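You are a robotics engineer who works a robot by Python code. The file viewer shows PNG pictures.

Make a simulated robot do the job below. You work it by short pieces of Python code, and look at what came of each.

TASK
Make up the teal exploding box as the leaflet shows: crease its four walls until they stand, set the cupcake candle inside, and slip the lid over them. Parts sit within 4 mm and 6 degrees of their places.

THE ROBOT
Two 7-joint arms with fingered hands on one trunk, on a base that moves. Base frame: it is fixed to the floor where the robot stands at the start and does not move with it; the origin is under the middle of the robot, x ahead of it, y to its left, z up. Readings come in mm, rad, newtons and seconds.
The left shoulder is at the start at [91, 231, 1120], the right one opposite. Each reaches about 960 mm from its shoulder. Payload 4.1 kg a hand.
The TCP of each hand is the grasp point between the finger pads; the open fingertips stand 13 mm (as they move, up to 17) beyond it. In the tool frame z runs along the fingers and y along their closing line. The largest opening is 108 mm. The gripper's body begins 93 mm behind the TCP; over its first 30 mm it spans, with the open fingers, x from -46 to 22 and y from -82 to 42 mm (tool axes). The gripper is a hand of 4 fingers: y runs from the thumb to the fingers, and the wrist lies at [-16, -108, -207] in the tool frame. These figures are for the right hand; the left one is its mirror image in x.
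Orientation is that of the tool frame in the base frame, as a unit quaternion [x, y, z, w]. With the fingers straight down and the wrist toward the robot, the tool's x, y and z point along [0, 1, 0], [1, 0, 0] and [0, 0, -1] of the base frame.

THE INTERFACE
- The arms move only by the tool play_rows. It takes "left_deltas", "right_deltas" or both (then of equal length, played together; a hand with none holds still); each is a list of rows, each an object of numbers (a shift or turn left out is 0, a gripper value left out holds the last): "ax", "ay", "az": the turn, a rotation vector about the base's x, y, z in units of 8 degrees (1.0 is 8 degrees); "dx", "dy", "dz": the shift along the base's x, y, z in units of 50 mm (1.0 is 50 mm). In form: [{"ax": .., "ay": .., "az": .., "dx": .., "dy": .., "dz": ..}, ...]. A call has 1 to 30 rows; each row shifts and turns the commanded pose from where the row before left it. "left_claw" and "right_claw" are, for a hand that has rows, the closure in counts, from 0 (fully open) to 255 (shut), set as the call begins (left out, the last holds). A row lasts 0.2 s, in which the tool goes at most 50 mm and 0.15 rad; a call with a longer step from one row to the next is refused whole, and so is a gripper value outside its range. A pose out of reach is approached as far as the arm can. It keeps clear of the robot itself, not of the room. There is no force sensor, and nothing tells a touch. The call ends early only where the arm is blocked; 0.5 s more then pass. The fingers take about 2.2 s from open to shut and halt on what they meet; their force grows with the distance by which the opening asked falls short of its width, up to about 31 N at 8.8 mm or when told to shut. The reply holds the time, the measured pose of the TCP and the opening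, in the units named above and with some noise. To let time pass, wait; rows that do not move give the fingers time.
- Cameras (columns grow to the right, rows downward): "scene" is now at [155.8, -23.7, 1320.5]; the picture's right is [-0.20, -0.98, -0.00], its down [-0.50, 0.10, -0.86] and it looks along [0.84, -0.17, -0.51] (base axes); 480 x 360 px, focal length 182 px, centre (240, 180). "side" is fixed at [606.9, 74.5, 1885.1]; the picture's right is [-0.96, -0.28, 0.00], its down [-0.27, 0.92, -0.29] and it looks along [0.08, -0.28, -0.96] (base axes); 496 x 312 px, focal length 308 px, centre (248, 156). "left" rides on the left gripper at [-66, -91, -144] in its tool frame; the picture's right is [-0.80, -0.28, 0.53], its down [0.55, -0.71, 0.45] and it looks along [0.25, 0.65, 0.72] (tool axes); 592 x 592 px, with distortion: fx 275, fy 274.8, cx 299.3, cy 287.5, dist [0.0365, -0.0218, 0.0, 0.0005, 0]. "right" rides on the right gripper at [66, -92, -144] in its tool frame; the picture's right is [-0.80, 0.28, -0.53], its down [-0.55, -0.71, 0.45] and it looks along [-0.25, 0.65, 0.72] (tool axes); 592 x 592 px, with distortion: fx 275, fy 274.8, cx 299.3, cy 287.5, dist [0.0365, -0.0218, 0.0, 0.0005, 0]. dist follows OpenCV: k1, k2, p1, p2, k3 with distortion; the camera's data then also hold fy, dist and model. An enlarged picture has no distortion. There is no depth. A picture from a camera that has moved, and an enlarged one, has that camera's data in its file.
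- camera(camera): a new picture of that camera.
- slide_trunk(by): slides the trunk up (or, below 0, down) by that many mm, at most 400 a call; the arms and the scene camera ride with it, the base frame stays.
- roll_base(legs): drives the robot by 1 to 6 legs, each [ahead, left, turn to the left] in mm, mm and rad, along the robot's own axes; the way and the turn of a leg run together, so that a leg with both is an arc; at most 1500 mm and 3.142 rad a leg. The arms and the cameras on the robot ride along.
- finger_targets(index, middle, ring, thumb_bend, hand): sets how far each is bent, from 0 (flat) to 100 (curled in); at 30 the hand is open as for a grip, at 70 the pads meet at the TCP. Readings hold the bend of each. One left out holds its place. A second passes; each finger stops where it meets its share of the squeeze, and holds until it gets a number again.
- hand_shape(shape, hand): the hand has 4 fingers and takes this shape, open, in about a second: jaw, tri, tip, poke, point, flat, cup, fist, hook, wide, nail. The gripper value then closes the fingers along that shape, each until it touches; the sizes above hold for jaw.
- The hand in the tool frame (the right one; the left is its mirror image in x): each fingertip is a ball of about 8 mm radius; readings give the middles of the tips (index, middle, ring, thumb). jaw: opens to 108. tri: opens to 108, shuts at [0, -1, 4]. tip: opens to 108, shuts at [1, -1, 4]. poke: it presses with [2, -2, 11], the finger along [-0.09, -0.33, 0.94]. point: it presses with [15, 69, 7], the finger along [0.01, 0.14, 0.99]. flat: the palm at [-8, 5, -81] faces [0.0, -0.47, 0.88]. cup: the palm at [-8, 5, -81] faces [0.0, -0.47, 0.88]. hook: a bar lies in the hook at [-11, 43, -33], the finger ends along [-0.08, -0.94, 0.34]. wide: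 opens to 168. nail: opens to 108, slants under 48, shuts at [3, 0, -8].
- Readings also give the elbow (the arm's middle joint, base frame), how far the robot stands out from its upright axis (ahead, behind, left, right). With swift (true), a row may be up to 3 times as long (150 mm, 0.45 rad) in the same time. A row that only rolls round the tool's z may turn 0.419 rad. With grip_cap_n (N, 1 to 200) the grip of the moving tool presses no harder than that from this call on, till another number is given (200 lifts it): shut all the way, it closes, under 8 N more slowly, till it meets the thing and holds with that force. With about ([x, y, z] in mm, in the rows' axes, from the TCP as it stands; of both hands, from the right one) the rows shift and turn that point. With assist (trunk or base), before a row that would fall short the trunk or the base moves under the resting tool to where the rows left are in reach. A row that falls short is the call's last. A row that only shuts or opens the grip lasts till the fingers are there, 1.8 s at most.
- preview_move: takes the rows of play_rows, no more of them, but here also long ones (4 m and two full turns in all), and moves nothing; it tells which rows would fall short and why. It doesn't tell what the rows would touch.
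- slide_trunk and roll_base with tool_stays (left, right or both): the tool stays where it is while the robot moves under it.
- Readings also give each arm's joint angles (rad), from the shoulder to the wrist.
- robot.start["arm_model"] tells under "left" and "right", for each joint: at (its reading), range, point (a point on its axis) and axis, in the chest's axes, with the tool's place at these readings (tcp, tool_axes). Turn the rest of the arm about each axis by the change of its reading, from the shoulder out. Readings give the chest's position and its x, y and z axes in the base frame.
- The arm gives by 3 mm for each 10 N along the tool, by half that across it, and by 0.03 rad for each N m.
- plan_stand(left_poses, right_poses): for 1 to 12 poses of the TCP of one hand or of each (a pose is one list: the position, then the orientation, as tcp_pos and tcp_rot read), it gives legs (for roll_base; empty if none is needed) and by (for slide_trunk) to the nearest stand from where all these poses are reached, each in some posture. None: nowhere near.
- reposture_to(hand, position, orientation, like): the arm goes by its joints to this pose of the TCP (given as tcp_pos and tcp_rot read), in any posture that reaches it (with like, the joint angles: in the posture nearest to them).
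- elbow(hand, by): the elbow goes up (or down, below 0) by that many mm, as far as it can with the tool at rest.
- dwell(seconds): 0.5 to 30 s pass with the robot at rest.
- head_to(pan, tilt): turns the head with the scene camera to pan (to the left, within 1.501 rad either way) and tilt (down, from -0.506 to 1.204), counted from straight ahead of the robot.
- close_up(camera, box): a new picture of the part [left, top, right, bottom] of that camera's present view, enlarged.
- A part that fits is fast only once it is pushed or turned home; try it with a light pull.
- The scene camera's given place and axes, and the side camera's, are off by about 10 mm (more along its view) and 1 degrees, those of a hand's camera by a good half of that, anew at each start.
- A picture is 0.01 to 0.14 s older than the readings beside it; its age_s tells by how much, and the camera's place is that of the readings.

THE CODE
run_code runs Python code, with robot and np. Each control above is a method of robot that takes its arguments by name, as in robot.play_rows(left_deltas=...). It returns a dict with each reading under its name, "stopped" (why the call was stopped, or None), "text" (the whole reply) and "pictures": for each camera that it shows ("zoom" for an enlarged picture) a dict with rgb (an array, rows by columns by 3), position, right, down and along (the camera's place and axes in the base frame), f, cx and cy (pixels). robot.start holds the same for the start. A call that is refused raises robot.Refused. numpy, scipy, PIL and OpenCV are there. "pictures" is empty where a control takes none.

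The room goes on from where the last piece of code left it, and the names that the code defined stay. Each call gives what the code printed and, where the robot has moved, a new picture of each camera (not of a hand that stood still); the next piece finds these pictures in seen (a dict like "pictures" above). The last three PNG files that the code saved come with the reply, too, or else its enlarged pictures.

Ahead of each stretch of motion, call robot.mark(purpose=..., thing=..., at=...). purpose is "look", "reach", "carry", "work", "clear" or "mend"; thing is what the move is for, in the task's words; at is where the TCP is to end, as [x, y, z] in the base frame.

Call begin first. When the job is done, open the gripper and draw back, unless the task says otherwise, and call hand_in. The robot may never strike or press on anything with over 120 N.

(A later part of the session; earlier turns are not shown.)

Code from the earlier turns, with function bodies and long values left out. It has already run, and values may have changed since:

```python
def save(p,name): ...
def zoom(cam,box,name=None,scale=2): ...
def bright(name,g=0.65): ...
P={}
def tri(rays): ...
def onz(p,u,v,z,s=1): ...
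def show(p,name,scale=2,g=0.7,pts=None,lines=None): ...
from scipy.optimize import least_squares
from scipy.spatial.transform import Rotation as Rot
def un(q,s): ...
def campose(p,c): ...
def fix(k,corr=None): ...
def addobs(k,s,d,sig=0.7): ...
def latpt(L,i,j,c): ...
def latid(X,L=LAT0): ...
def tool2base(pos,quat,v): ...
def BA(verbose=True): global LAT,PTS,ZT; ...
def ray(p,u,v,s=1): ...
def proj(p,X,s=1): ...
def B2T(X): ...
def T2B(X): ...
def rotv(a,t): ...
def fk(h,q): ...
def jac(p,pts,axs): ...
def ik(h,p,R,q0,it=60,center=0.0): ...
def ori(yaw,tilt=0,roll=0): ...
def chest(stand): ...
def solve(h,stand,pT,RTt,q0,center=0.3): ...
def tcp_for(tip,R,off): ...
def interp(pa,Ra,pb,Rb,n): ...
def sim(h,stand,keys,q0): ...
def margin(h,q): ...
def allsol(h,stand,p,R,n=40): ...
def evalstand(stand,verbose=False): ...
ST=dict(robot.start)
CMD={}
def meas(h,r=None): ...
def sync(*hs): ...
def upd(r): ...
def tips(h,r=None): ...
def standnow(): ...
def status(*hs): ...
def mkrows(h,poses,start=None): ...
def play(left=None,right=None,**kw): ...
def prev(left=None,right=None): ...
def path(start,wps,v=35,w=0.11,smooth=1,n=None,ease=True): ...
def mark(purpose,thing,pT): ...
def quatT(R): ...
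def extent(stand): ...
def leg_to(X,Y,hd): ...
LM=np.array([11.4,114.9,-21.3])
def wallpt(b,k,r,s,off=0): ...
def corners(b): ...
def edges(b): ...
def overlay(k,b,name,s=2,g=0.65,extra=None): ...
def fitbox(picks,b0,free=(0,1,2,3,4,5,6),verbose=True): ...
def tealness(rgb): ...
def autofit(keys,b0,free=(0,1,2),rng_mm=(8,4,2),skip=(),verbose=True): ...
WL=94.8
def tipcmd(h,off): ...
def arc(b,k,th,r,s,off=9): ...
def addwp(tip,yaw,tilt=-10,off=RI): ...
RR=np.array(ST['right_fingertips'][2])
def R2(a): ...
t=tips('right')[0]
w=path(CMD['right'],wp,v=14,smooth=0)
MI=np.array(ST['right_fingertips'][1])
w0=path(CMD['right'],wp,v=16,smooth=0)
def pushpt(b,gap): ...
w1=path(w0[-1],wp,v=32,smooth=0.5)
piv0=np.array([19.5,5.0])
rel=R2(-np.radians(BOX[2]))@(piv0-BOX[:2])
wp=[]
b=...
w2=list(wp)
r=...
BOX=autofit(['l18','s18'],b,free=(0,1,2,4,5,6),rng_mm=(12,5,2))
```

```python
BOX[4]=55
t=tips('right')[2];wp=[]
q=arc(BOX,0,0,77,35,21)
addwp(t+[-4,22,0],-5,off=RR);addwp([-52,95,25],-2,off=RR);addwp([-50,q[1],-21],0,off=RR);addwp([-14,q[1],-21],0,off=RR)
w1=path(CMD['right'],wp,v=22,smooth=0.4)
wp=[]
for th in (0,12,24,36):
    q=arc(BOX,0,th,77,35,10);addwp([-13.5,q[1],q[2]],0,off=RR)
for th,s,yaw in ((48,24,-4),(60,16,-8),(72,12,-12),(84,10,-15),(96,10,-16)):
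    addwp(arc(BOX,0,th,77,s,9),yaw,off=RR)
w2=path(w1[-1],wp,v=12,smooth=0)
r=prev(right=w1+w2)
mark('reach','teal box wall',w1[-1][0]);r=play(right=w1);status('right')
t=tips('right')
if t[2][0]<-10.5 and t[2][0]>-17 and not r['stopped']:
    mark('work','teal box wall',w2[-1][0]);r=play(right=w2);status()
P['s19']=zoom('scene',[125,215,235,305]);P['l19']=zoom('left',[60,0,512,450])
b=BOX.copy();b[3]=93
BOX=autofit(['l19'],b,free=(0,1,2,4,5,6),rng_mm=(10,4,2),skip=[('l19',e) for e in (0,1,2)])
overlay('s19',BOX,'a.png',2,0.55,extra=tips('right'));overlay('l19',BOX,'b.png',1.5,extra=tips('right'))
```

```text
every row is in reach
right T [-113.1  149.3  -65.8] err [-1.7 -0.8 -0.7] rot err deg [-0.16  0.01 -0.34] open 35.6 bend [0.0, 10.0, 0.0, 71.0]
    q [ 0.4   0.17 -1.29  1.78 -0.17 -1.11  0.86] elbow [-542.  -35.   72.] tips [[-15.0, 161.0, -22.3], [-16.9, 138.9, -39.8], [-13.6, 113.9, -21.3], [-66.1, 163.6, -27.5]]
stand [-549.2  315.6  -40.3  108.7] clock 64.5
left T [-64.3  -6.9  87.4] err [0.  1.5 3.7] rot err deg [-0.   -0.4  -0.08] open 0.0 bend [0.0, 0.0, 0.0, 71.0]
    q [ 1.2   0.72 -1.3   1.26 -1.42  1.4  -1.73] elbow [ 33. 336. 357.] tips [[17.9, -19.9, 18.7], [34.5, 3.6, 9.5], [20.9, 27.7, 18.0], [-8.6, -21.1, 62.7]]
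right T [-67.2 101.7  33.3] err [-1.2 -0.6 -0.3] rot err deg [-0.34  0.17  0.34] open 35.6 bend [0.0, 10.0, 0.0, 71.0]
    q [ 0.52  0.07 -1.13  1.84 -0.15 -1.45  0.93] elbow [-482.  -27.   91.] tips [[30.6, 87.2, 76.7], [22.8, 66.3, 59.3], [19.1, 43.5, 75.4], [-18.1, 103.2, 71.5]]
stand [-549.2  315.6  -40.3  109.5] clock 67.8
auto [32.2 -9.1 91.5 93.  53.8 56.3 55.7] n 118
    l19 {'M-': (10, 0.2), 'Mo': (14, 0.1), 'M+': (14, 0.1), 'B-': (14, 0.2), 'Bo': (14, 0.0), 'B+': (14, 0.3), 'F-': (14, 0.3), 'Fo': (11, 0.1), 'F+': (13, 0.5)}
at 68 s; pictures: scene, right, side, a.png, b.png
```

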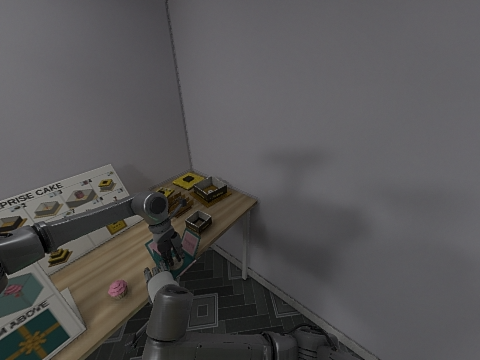

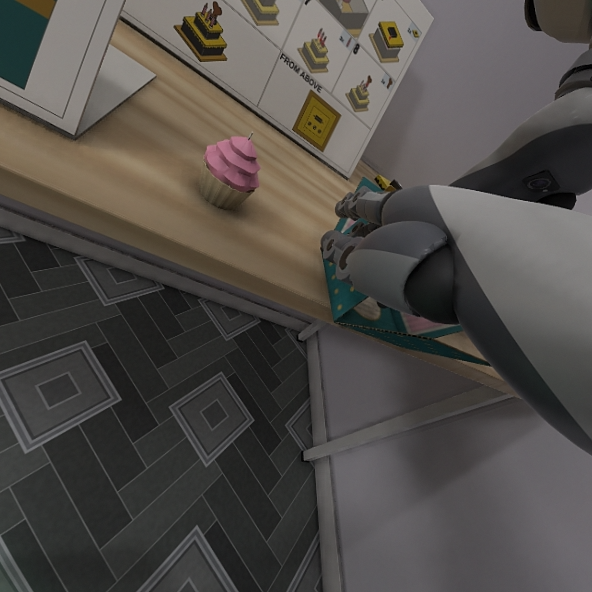

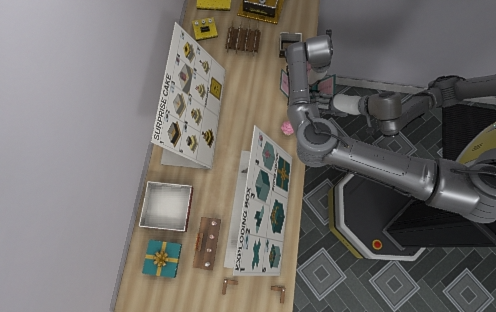

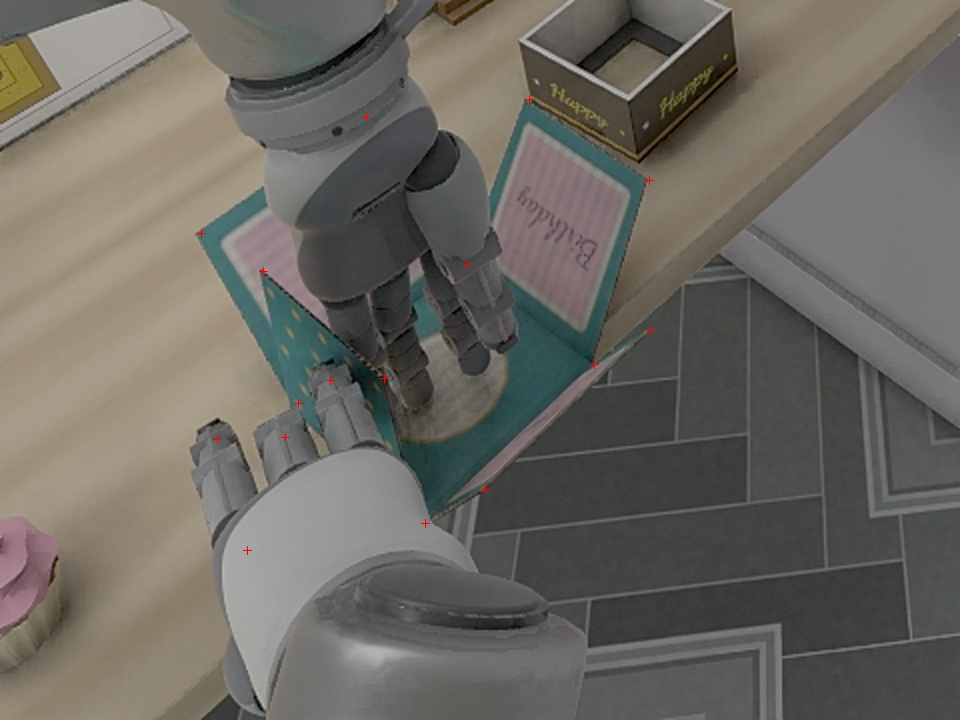

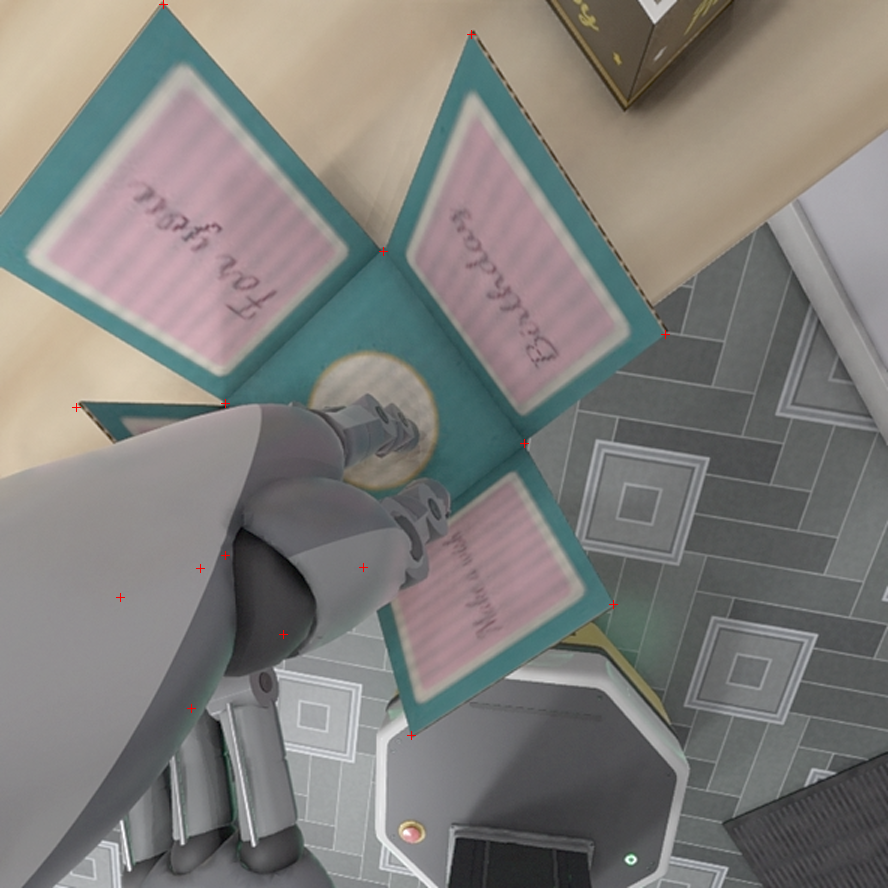

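```python
wp=[]
for th,s,yaw in ((78,10,-14),(62,12,-12),(46,18,-10)):
    addwp(arc(BOX,0,th,77,s,9),yaw,off=RR)
w0=path(CMD['right'],wp,v=16,smooth=0,ease=False)
wp=[]
addwp([-75,105,55],-4,-4,off=RR);addwp([-105,-5,62],5,8,off=RR)
wr=w0+path(w0[-1],wp,v=24,smooth=0.5)
t=tipcmd('left',LM);print(t);RL4=ori(0,46)
wl=[CMD['left']]*(len(w0)-1)+path(CMD['left'],[(tcp_for(t+[20,1,0],ori(0,49),LM),ori(0,49)),(tcp_for(t+[66,6,0],RL4,LM),RL4)],v=12)
r=prev(left=wl,right=wr)
mark('carry','teal box',wl[-1][0]);r=play(left=wl,right=wr);status()
P['s20']=zoom('scene',[115,205,225,295]);P['l20']=zoom('left',[60,0,512,450])
b=BOX.copy();b[3]=57;b[0]+=58;b[1]+=6
BOX=autofit(['l20','s20'],b,free=range(7),rng_mm=(14,5,2))
overlay('s20',BOX,'a.png',2,0.55,extra=tips('right'));overlay('l20',BOX,'b.png',1.5,extra=tips('right'))
```

```text
[20.5  3.   3.3]
every row is in reach
left T [-8.7  0.7 73.9] err [-0.   3.1  2.7] rot err deg [ 0.05 -0.26  0.16] open 0.0 bend [0.0, 0.0, 0.0, 71.0]
    q [ 1.23  0.75 -1.33  1.21 -1.51  1.37 -1.78] elbow [ 36. 344. 369.] tips [[82.2, -11.8, 17.1], [93.3, 12.3, 8.5], [83.4, 36.1, 16.7], [49.9, -13.2, 57.1]]
right T [-214.4   19.8   51.1] err [-0.6 -1.6  0.2] rot err deg [ 0.2  -0.25 -0.29] open 35.6 bend [0.0, 10.0, 0.0, 71.0]
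    q [ 0.52  0.44 -0.98  2.29  0.45 -1.63  0.6 ] elbow [-564. -145.  122.] tips [[-109.2, 40.7, 62.8], [-114.4, 18.1, 46.5], [-103.3, -6.4, 63.1], [-159.5, 38.8, 73.4]]
stand [-549.2  315.6  -40.3  108.7] clock 71.5
auto [74.7 -3.5 94.4 57.3 53.  55.3 55.2] n 248
    l20 {'Ho': (2, -0.1), 'H+': (14, 0.3), 'M-': (14, 0.2), 'Mo': (14, -0.1), 'M+': (14, -0.1), 'B-': (14, -0.4), 'Bo': (14, -0.3), 'B+': (14, 0.6), 'F-': (14, -0.1), 'Fo': (14, 0.2), 'F+': (10, 0.1)}
    s20 {'H-': (11, 0.6), 'Ho': (14, 0.0), 'H+': (14, 0.1), 'M-': (12, 1.4), 'B-': (14, 0.6), 'Bo': (14, 0.5), 'B+': (13, -0.5), 'Fo': (4, -0.4), 'F+': (14, -0.2)}
at 71 s; pictures: scene, right, left, side, a.png, b.png
```

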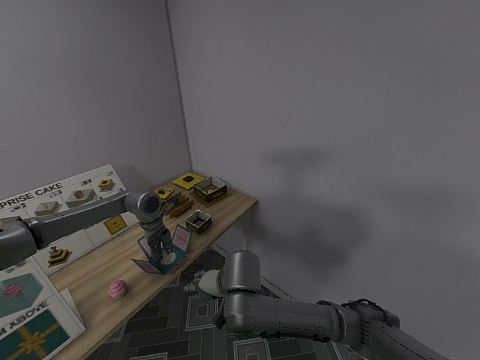

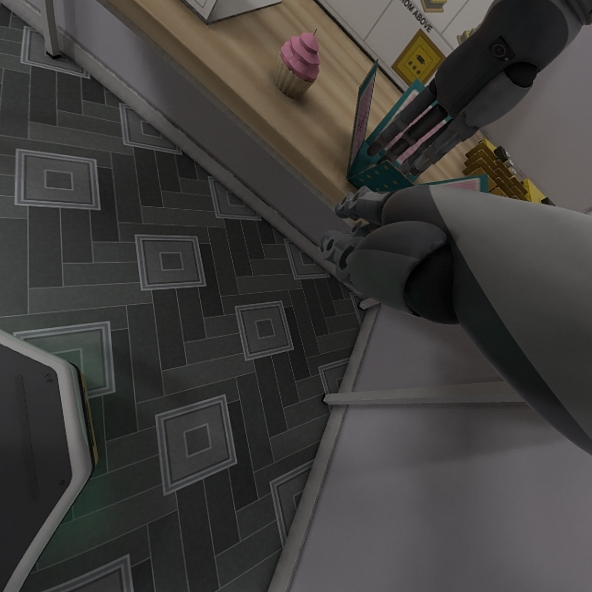

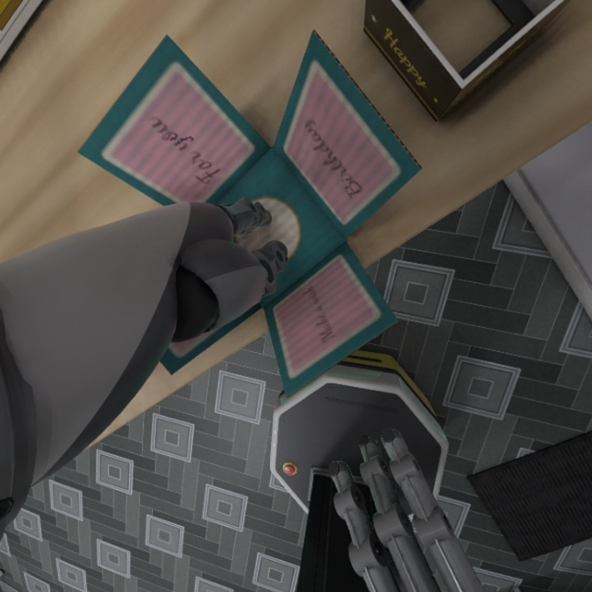

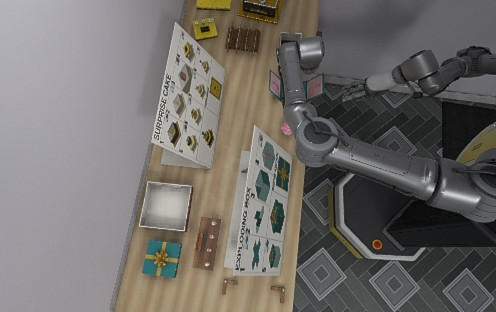

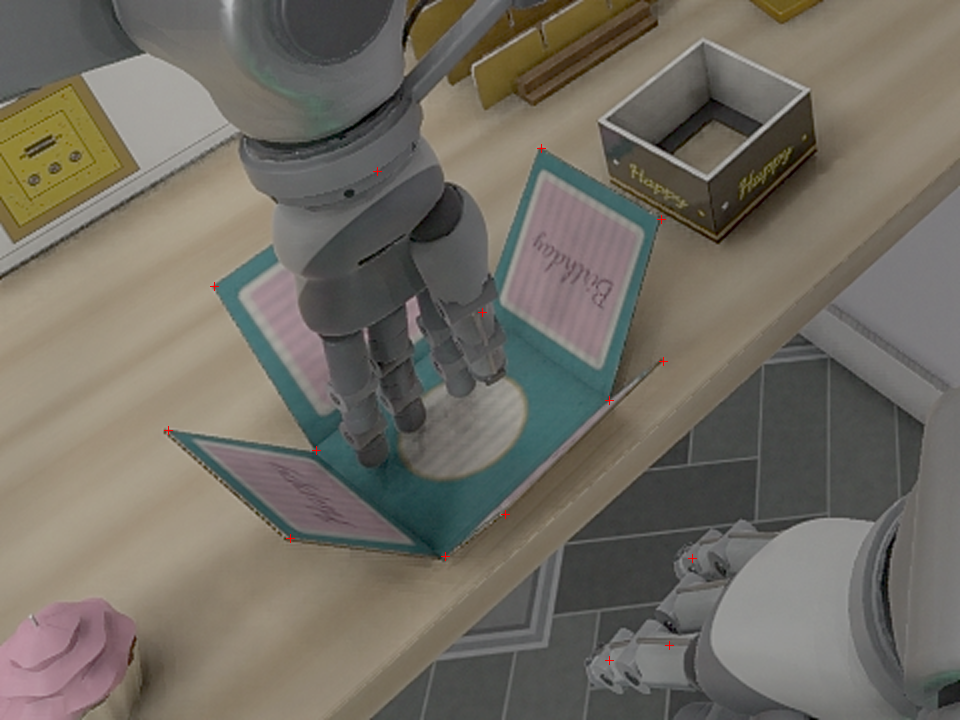

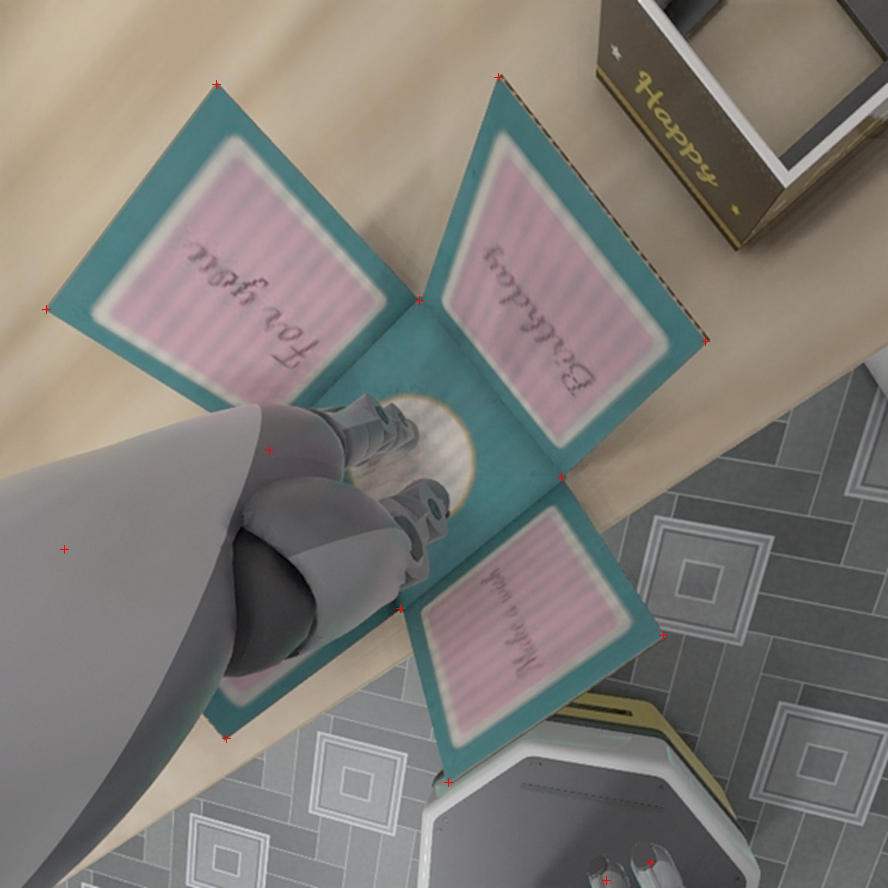

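```python
OFF={'left':np.array([0,2.0,2.0]),'right':np.array([-1.3,-1.0,-0.3])}
RIx=np.array(ST['right_fingertips'][0]);RMx=np.array(ST['right_fingertips'][1]);RRx=np.array(ST['right_fingertips'][2]);RC=(RIx+RRx)/2
LT=[np.array([-12.8,104.1,-25.4]),LM,np.array([34.9,104.6,-26.2])]
def wnormal(b,k,th): return arc(b,k,th,0,0,1)-arc(b,k,th,0,0,0)
def pushpose(h,b,k,th,R,ref,balls,r=75,s=0,rad=7.5,gap=0):
    """pose with the ref point over (r,s) of wall k, the foremost ball touching the wall at angle th"""
    n=wnormal(b,k,th);d=min((R@(x-ref))@n for x in balls)
    return tcp_for(arc(b,k,th,r,s,rad-d+gap)-OFF[h],R,ref),R
def Rpose(b,th,gap=0,r=76):
    R=ori(b[2]-90,np.interp(th,[55,126],[8,15]));return pushpose('right',b,1,th,R,RC,[RIx,RMx,RRx],r=r,gap=gap)
def Lpose(b,th,gap=0,r=73):
    R=ori(b[2]-90,54)
    if th>=97: return pushpose('left',b,3,th,R,LM,LT,r=r,gap=gap)
    e=arc(b,3,th,WL,0,0);u=wnormal(b,3,90)
    return tcp_for(e+u*(11+gap)+[0,0,-22]-OFF['left'],R,LM),R
t=tipcmd('left',LM);pa=Lpose(BOX,55,8);ta=pa[0]+pa[1]@LM
wl=path(CMD['left'],[(tcp_for(t+[8,-3,50],ori(2,48),LM),ori(2,48)),(tcp_for([140,3,112],ori(4,52),LM),ori(4,52)),(tcp_for([ta[0]+2,ta[1],108],pa[1],LM),pa[1]),pa],v=24,smooth=0.4)
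wr=path(CMD['right'],[Rpose(BOX,53,8)],n=len(wl))
ths=[55,63,72,81,90,96,100]
wl2=[Lpose(BOX,x) for x in ths];wr2=[Rpose(BOX,x) for x in ths]
print([(x[0]+x[1]@LM).round().tolist() for x in wl+wl2]);print([(x[0]+x[1]@RC).round().tolist() for x in wr2])
r=prev(left=wl+wl2+[Lpose(BOX,100),Lpose(BOX,100),Lpose(BOX,113),Lpose(BOX,127)],right=wr+wr2+[Rpose(BOX,113),Rpose(BOX,127),Rpose(BOX,113),Rpose(BOX,102)])
if 'every row' in r['text']:
    mark('reach','teal box walls',wl[-1][0]);r=play(left=wl,right=wr);status()
    P['s21']=zoom('scene',[115,205,225,295]);P['l21']=zoom('left',[150,100,592,560])
    b=autofit(['l21','s21'],BOX,free=range(7),rng_mm=(6,2))
    overlay('s21',b,'a.png',2,0.55,extra=tips('right'));overlay('l21',b,'b.png',1.5,extra=tips('right'))
```

```text
[[88.0, 8.0, 13.0], [91.0, 7.0, 34.0], [96.0, 6.0, 53.0], [107.0, 5.0, 69.0], [119.0, 4.0, 85.0], [131.0, 4.0, 100.0], [146.0, 3.0, 111.0], [166.0, 3.0, 110.0], [187.0, 4.0, 109.0], [198.0, 4.0, 98.0], [198.0, 4.0, 76.0], [197.0, 4.0, 60.0], [197.0, 4.0, 54.0], [189.0, 3.0, 54.0], [178.0, 3.0, 61.0], [164.0, 1.0, 66.0], [149.0, 0.0, 70.0], [135.0, -1.0, 71.0], [125.0, -2.0, 70.0], [119.0, -2.0, 72.0]]
[[-23.0, -10.0, 58.0], [-15.0, -10.0, 64.0], [-5.0, -9.0, 70.0], [7.0, -8.0, 74.0], [18.0, -7.0, 76.0], [26.0, -6.0, 77.0], [32.0, -6.0, 77.0]]
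every row is in reach
left T [111.3 -13.1 136.2] err [-1.9  0.8  1.9] rot err deg [-0.05 -0.07  0.19] open 0.0 bend [0.0, 0.0, 0.0, 71.0]
    q [ 1.32  0.61 -1.27  0.53 -1.34  1.59 -2.22] elbow [ 20. 284. 380.] tips [[193.9, -19.4, 67.0], [195.0, 5.1, 56.1], [191.3, 28.5, 66.4], [167.8, -22.7, 111.2]]
right T [-143.8   -7.2   39. ] err [-3.8  0.4 -0.9] rot err deg [ 0.02  0.08 -0.12] open 35.6 bend [0.0, 10.0, 0.0, 71.0]
    q [ 0.62  0.38 -0.94  2.05  0.53 -1.53  0.53] elbow [-518. -149.  143.] tips [[-38.3, 13.0, 50.0], [-43.8, -9.6, 33.9], [-32.8, -34.1, 50.4], [-88.6, 11.5, 60.9]]
stand [-549.2  315.6  -40.3  109.2] clock 75.0
auto [73.5 -4.2 94.7 57.  50.6 55.4 53.6] n 271
    l21 {'H-': (14, 0.3), 'Ho': (14, 0.8), 'H+': (14, 0.3), 'M-': (14, -1.3), 'Mo': (14, -0.2), 'M+': (14, -0.3), 'B-': (14, -0.1), 'Bo': (14, -0.3), 'B+': (14, -0.2), 'F-': (14, -0.5), 'Fo': (2, 3.1), 'F+': (1, 1.5)}
    s21 {'H-': (13, 0.4), 'Ho': (14, 0.1), 'H+': (14, -0.4), 'M+': (3, 4.0), 'B-': (14, -0.2), 'Bo': (14, 0.4), 'B+': (14, -0.2), 'F-': (14, 0.3), 'Fo': (14, 0.2), 'F+': (14, -0.0)}
at 75 s; pictures: scene, right, left, side, a.png, b.png
```

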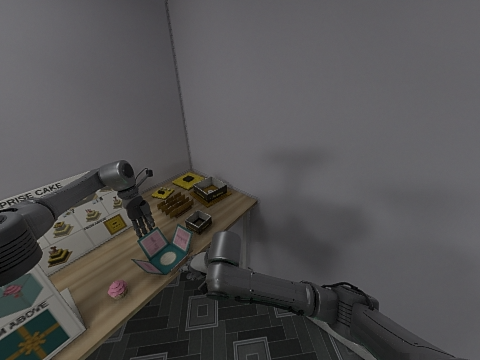

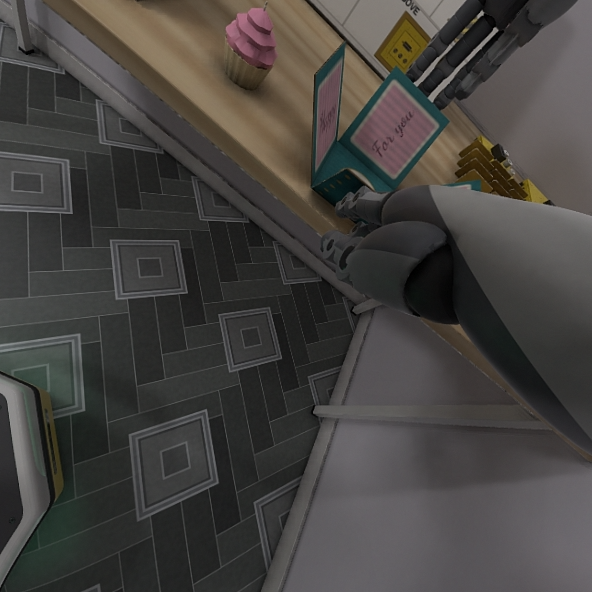

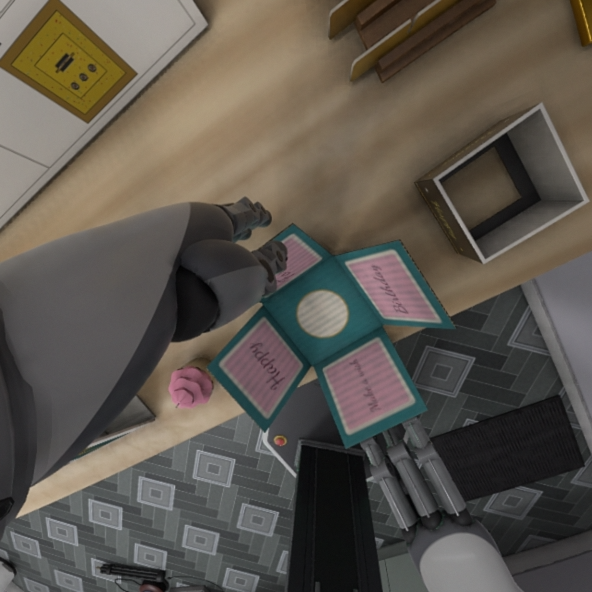

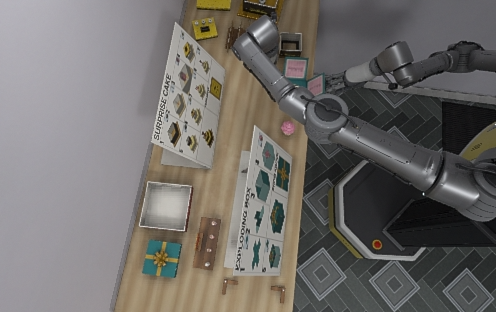

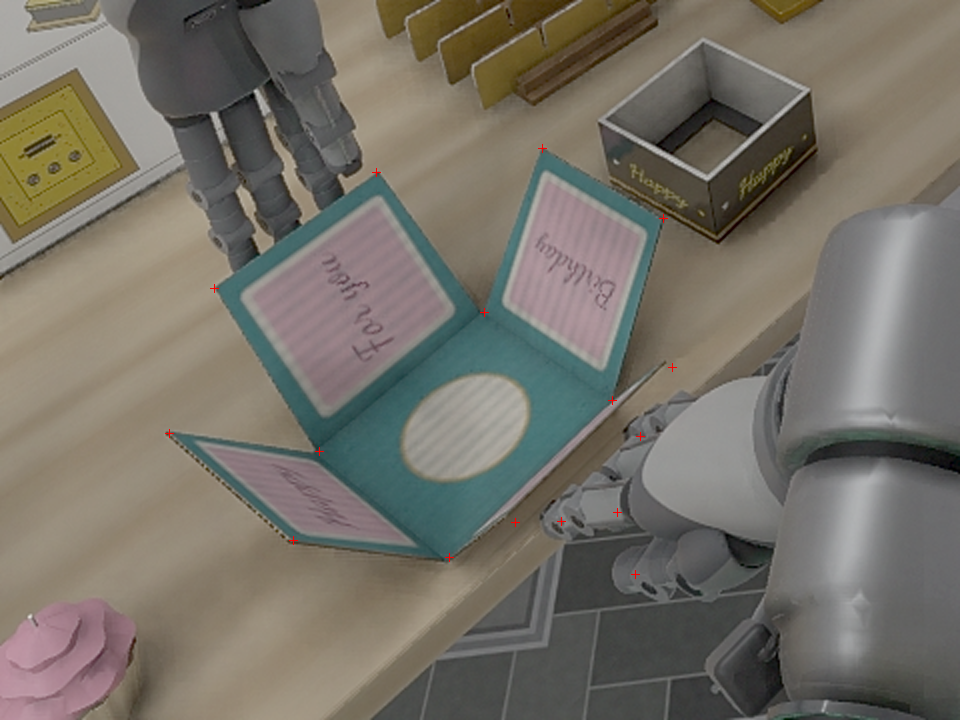

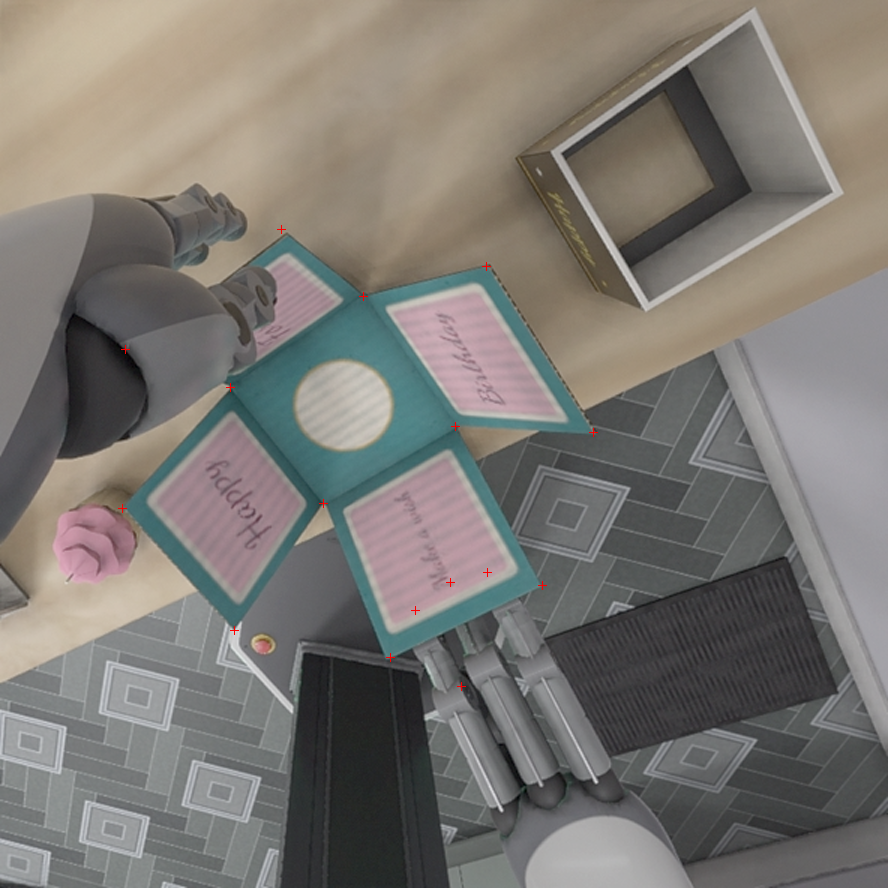

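```python
BOX=np.array([74.2,-3.8,94.5,57,53,55.3,55])
ths=[55,63,72,81,90,96,101]
wl2=[Lpose(BOX,x) for x in ths]+[Lpose(BOX,101)]*4;wr2=[Rpose(BOX,x) for x in ths+[107,113,118,121]]
mark('work','teal box near wall',wr2[-1][0]);r=play(left=wl2,right=wr2);status()
P['s22']=zoom('scene',[125,210,215,290]);P['l22']=zoom('left',[150,100,450,420]);P['r22']=zoom('right',[230,80,480,330])
b=BOX.copy();b[4]=121;b[6]=101
overlay('s22',b,'a.png',2,0.55,extra=tips('right'));overlay('l22',b,'b.png',1.5,extra=tips('right'));overlay('r22',b,'c.png',1.5,0.55)
```

```text
left T [ 35.3 -20.6 154.1] err [ 1.4 -0.2  2.2] rot err deg [-0.05 -0.07  0.11] open 0.0 bend [0.0, 0.0, 0.0, 71.0]
    q [ 1.3   0.72 -1.25  0.96 -1.34  1.54 -1.9 ] elbow [ 36. 321. 391.] tips [[119.4, -27.4, 86.0], [120.1, -2.1, 74.7], [115.3, 21.0, 84.3], [91.8, -30.2, 129.1]]
right T [-51.1  -2.4  70.2] err [-0.6 -1.2 -0.6] rot err deg [-0.16 -0.27 -0.26] open 35.6 bend [0.0, 10.0, 0.0, 71.0]
    q [ 0.87  0.21 -0.91  1.71  0.68 -1.58  0.5 ] elbow [-414. -126.  190.] tips [[54.9, 18.5, 69.6], [47.8, -5.0, 54.4], [59.7, -29.7, 69.7], [6.1, 16.5, 85.8]]
stand [-549.2  315.6  -40.3  109.2] clock 78.3
at 78 s; pictures: scene, right, left, side, a.png, b.png, c.png
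```

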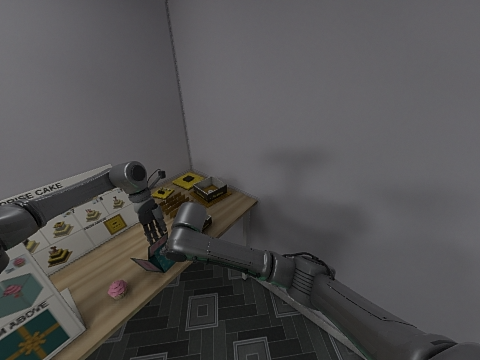

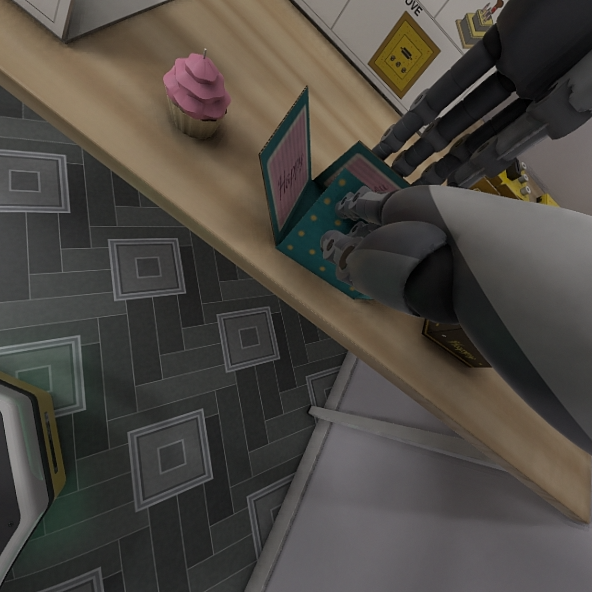

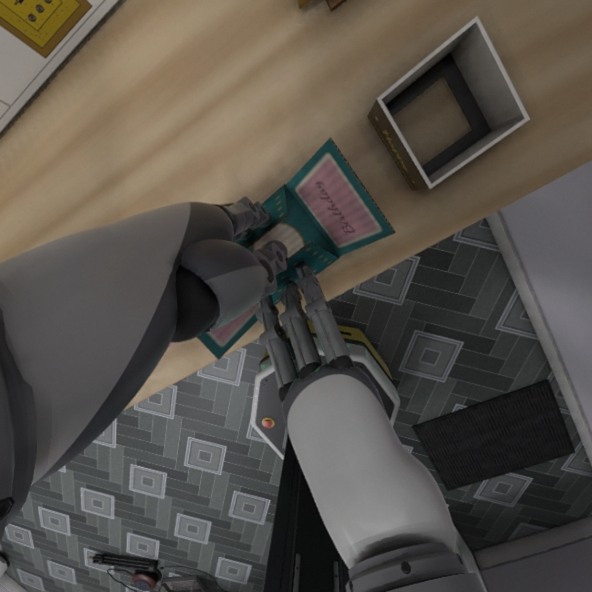

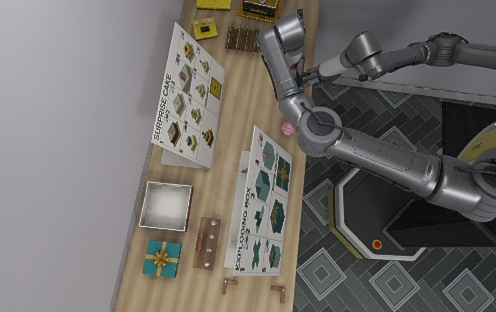

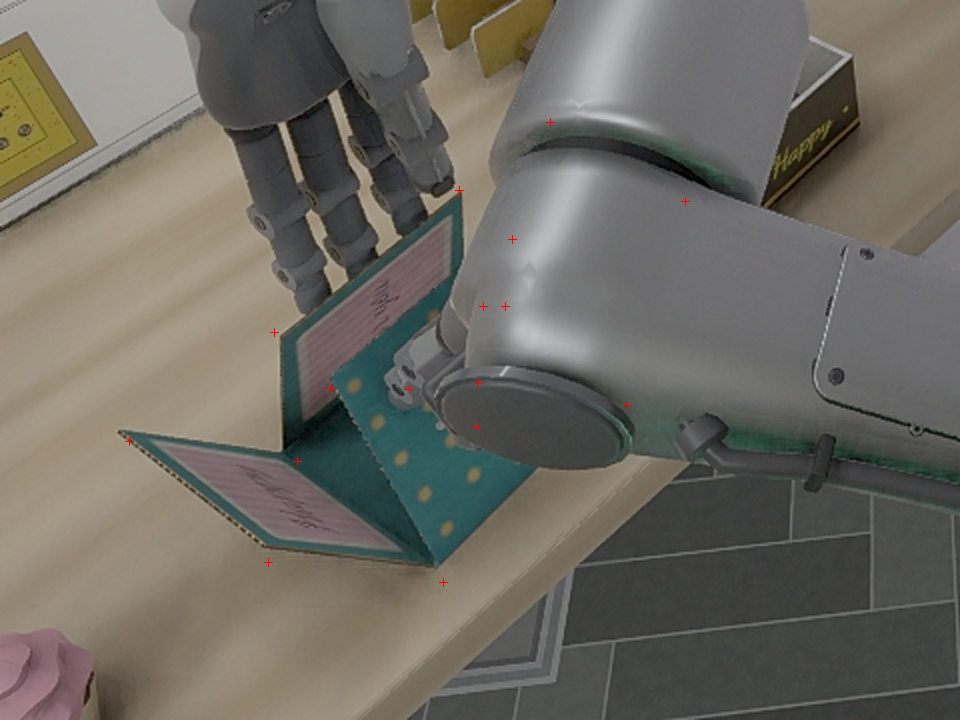

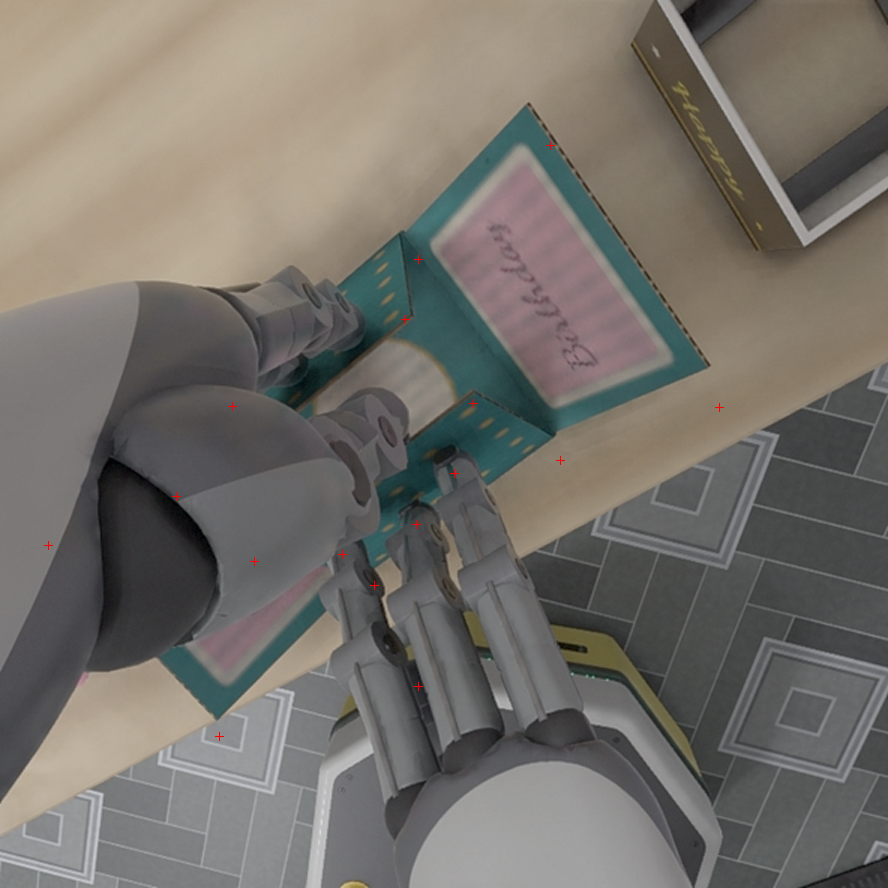

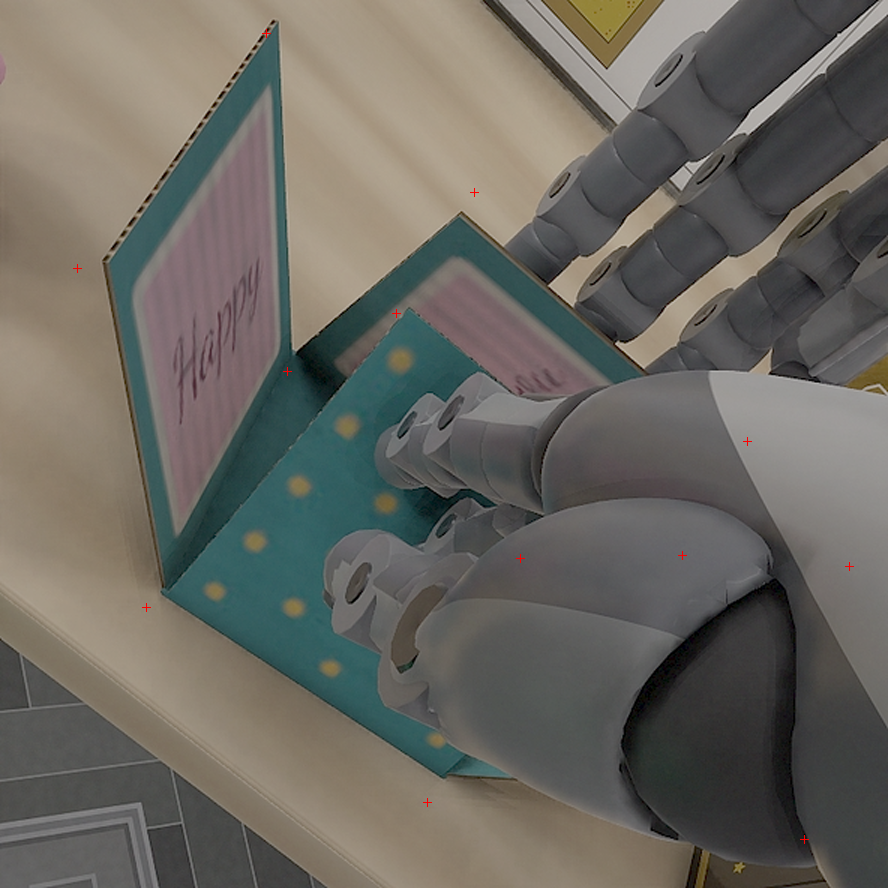

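```python
def corners10(b):
    c=corners(b[:7])
    if len(b)>7:
        o=np.array([b[0],b[1],0]);Rt=Rot.from_rotvec(np.radians([b[8],b[9],0])).as_matrix()
        c={k:Rt@(v-o)+o+[0,0,b[7]] for k,v in c.items()}
    return c
def fit10(picks,b0,free=range(10),shift=0.7):
    b0=np.concatenate([b0,np.zeros(10-len(b0))]);free=list(free);nf=len(free)
    def res(x):
        b=b0.copy();b[free]=x[:nf];c=corners10(b);r=[]
        for i,(k,s,d) in enumerate(picks):
            p=fix(k);sh=x[nf+2*i:nf+2*i+2]
            for n,q in d.items():
                X=T2B(c[n]);r+=list(((proj(p,X)-un(q,s))*((X-p['position'])@p['along'])/p['f']-sh)/0.5)
        return np.concatenate([r,(x[:nf]-b0[free])*0.01,x[nf:]/shift])
    sol=least_squares(res,np.concatenate([b0[free],np.zeros(2*len(picks))]),loss='soft_l1');b=b0.copy();b[free]=sol.x[:nf]
    n=2*sum(len(d) for _,_,d in picks);sd=np.sqrt(np.diag(np.linalg.pinv(sol.jac.T@sol.jac)))[:nf]
    print('box',b.round(1),'sd',sd.round(1),'\n   res',(res(sol.x)[:n]*.5).round(1))
    return b
pk=[('s22',2,{'H+':(264,546),'H-':(119,431),'HM':(436,569),'FH':(283,452),'M-':(331,376),'F+':(280,337),'F-':(461,192)}),
('l22',1.5,{'B+':(529,104),'B-':(708,364),'BF':(404,232),'MB':(554,435),'M+':(473,391),'F-':(413,316),'H+':(217,719)}),
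('r22',1.5,{'H-':(276,21),'H+':(106,262),'HM':(164,593),'FH':(296,354),'M-':(409,307),'F+':(461,213),'MB':(446,777)})]
b10=fit10(pk,b);b7=fit10(pk,b,free=range(7))
```

```text
box [ 83.7  -4.5  96.3  57.2 116.1  55.1 107.7   0.    0.1  -0.3] sd [0.6 0.6 0.1 0.2 0.4 0.4 0.2 0.6 0.2 0.2] 
   res [ 0.1  0.   0.2  0.1 -0.3 -1.6  0.6 -0.1 -0.9  0.4  0.3  0.1  0.   0.2 -0.2 -0.3  0.4  0.4 -0.6  0.8 -0.5 -0.4  0.2  0.1 -0.1 -0.1  0.2 -0.1  0.   0.  -0.3
 -0.1  0.5 -0.  -0.4  0.4  0.6 -0.2  0.4 -0.1 -0.4  0. ]
box [ 83.6  -4.5  96.3  57.2 115.9  55.1 107.8   0.    0.    0. ] sd [0.6 0.5 0.1 0.2 0.4 0.4 0.2] 
   res [-0.  -0.2  0.2  0.1 -0.2 -1.7  0.8  0.  -1.   0.3  0.3  0.2  0.   0.2 -0.3 -0.4  0.4  0.3 -0.4  0.9 -0.3 -0.2  0.2  0.2 -0.2 -0.1  0.1 -0.2 -0.1  0.1 -0.2
 -0.4  0.6 -0.  -0.5  0.6  0.6 -0.3  0.3 -0.1 -0.3  0.1]
at 78 s; pictures: none, as the robot has not moved
```

```python
BOX=b7[:7].copy()
def gapto(h,b,k):
    n=wnormal(b,k,b[3+k]);o=wallpt(b,k,0,0);e=(wallpt(b,k,1,0)-o)
    return [((t-o)@n).round(1) for t in tips(h)[:3]],[((t-o)@e).round(1) for t in tips(h)[:3]]
print(gapto('right',BOX,1),gapto('left',BOX,3))
def further(h,b,k,dth,ball,dr=0,n=3):
    """turn the touching fingertip on about the hinge by dth degrees, sliding dr along the wall"""
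    o=wallpt(b,k,0,0);v=wallpt(b,k,0,1)-o;t=tips(h)[ball];out=[];p,R=CMD[h]
    for i in range(1,n+1):
        f=i/n;Rv=Rot.from_rotvec(-v*np.radians(dth*f)).as_matrix();e=Rv@(wallpt(b,k,1,0)-o)
        out.append((p+Rv@(t-o)+o+e*dr*f-t,R))
    return out
w=further('right',BOX,1,9.5,1,dr=-3);print([x[0]-CMD['right'][0] for x in w])
mark('work','teal box near wall',w[-1][0]);r=play(right=w);status()
P['s23']=zoom('scene',[125,210,215,290]);P['l23']=zoom('left',[150,100,450,420]);P['r23']=zoom('right',[230,80,480,330])
b=BOX.copy();b[4]=125.5
overlay('s23',b,'a.png',2,0.55);overlay('l23',b,'b.png',1.5);overlay('r23',b,'c.png',1.5,0.55)
```

```text
([np.float64(9.5), np.float64(11.5), np.float64(10.0)], [np.float64(72.6), np.float64(54.7), np.float64(72.4)]) ([np.float64(10.8), np.float64(10.7), np.float64(11.6)], [np.float64(86.6), np.float64(74.8), np.float64(84.6)])
[array([ 2.47,  0.27, -1.71]), array([ 4.8 ,  0.53, -3.52]), array([ 6.98,  0.77, -5.43])]
left T [ 35.1 -20.8 154.2] err [ 1.2 -0.3  2.3] rot err deg [-0.08 -0.03  0.05] open 0.0 bend [0.0, 0.0, 0.0, 71.0]
    q [ 1.3   0.72 -1.25  0.96 -1.35  1.54 -1.9 ] elbow [ 36. 321. 391.] tips [[119.1, -27.7, 86.0], [119.9, -2.4, 74.7], [115.1, 20.7, 84.3], [91.6, -30.4, 129.2]]
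right T [-44.5  -1.1  64.3] err [-1.  -0.7 -1.1] rot err deg [-0.24 -0.19 -0.25] open 35.6 bend [0.0, 10.0, 0.0, 71.0]
    q [ 0.9   0.22 -0.94  1.68  0.69 -1.54  0.52] elbow [-411. -134.  200.] tips [[61.5, 19.9, 63.6], [54.3, -4.7, 46.4], [66.3, -28.3, 63.7], [12.7, 17.8, 79.8]]
stand [-549.2  315.6  -40.3  109. ] clock 79.4
at 79 s; pictures: scene, right, side, a.png, b.png, c.png
```

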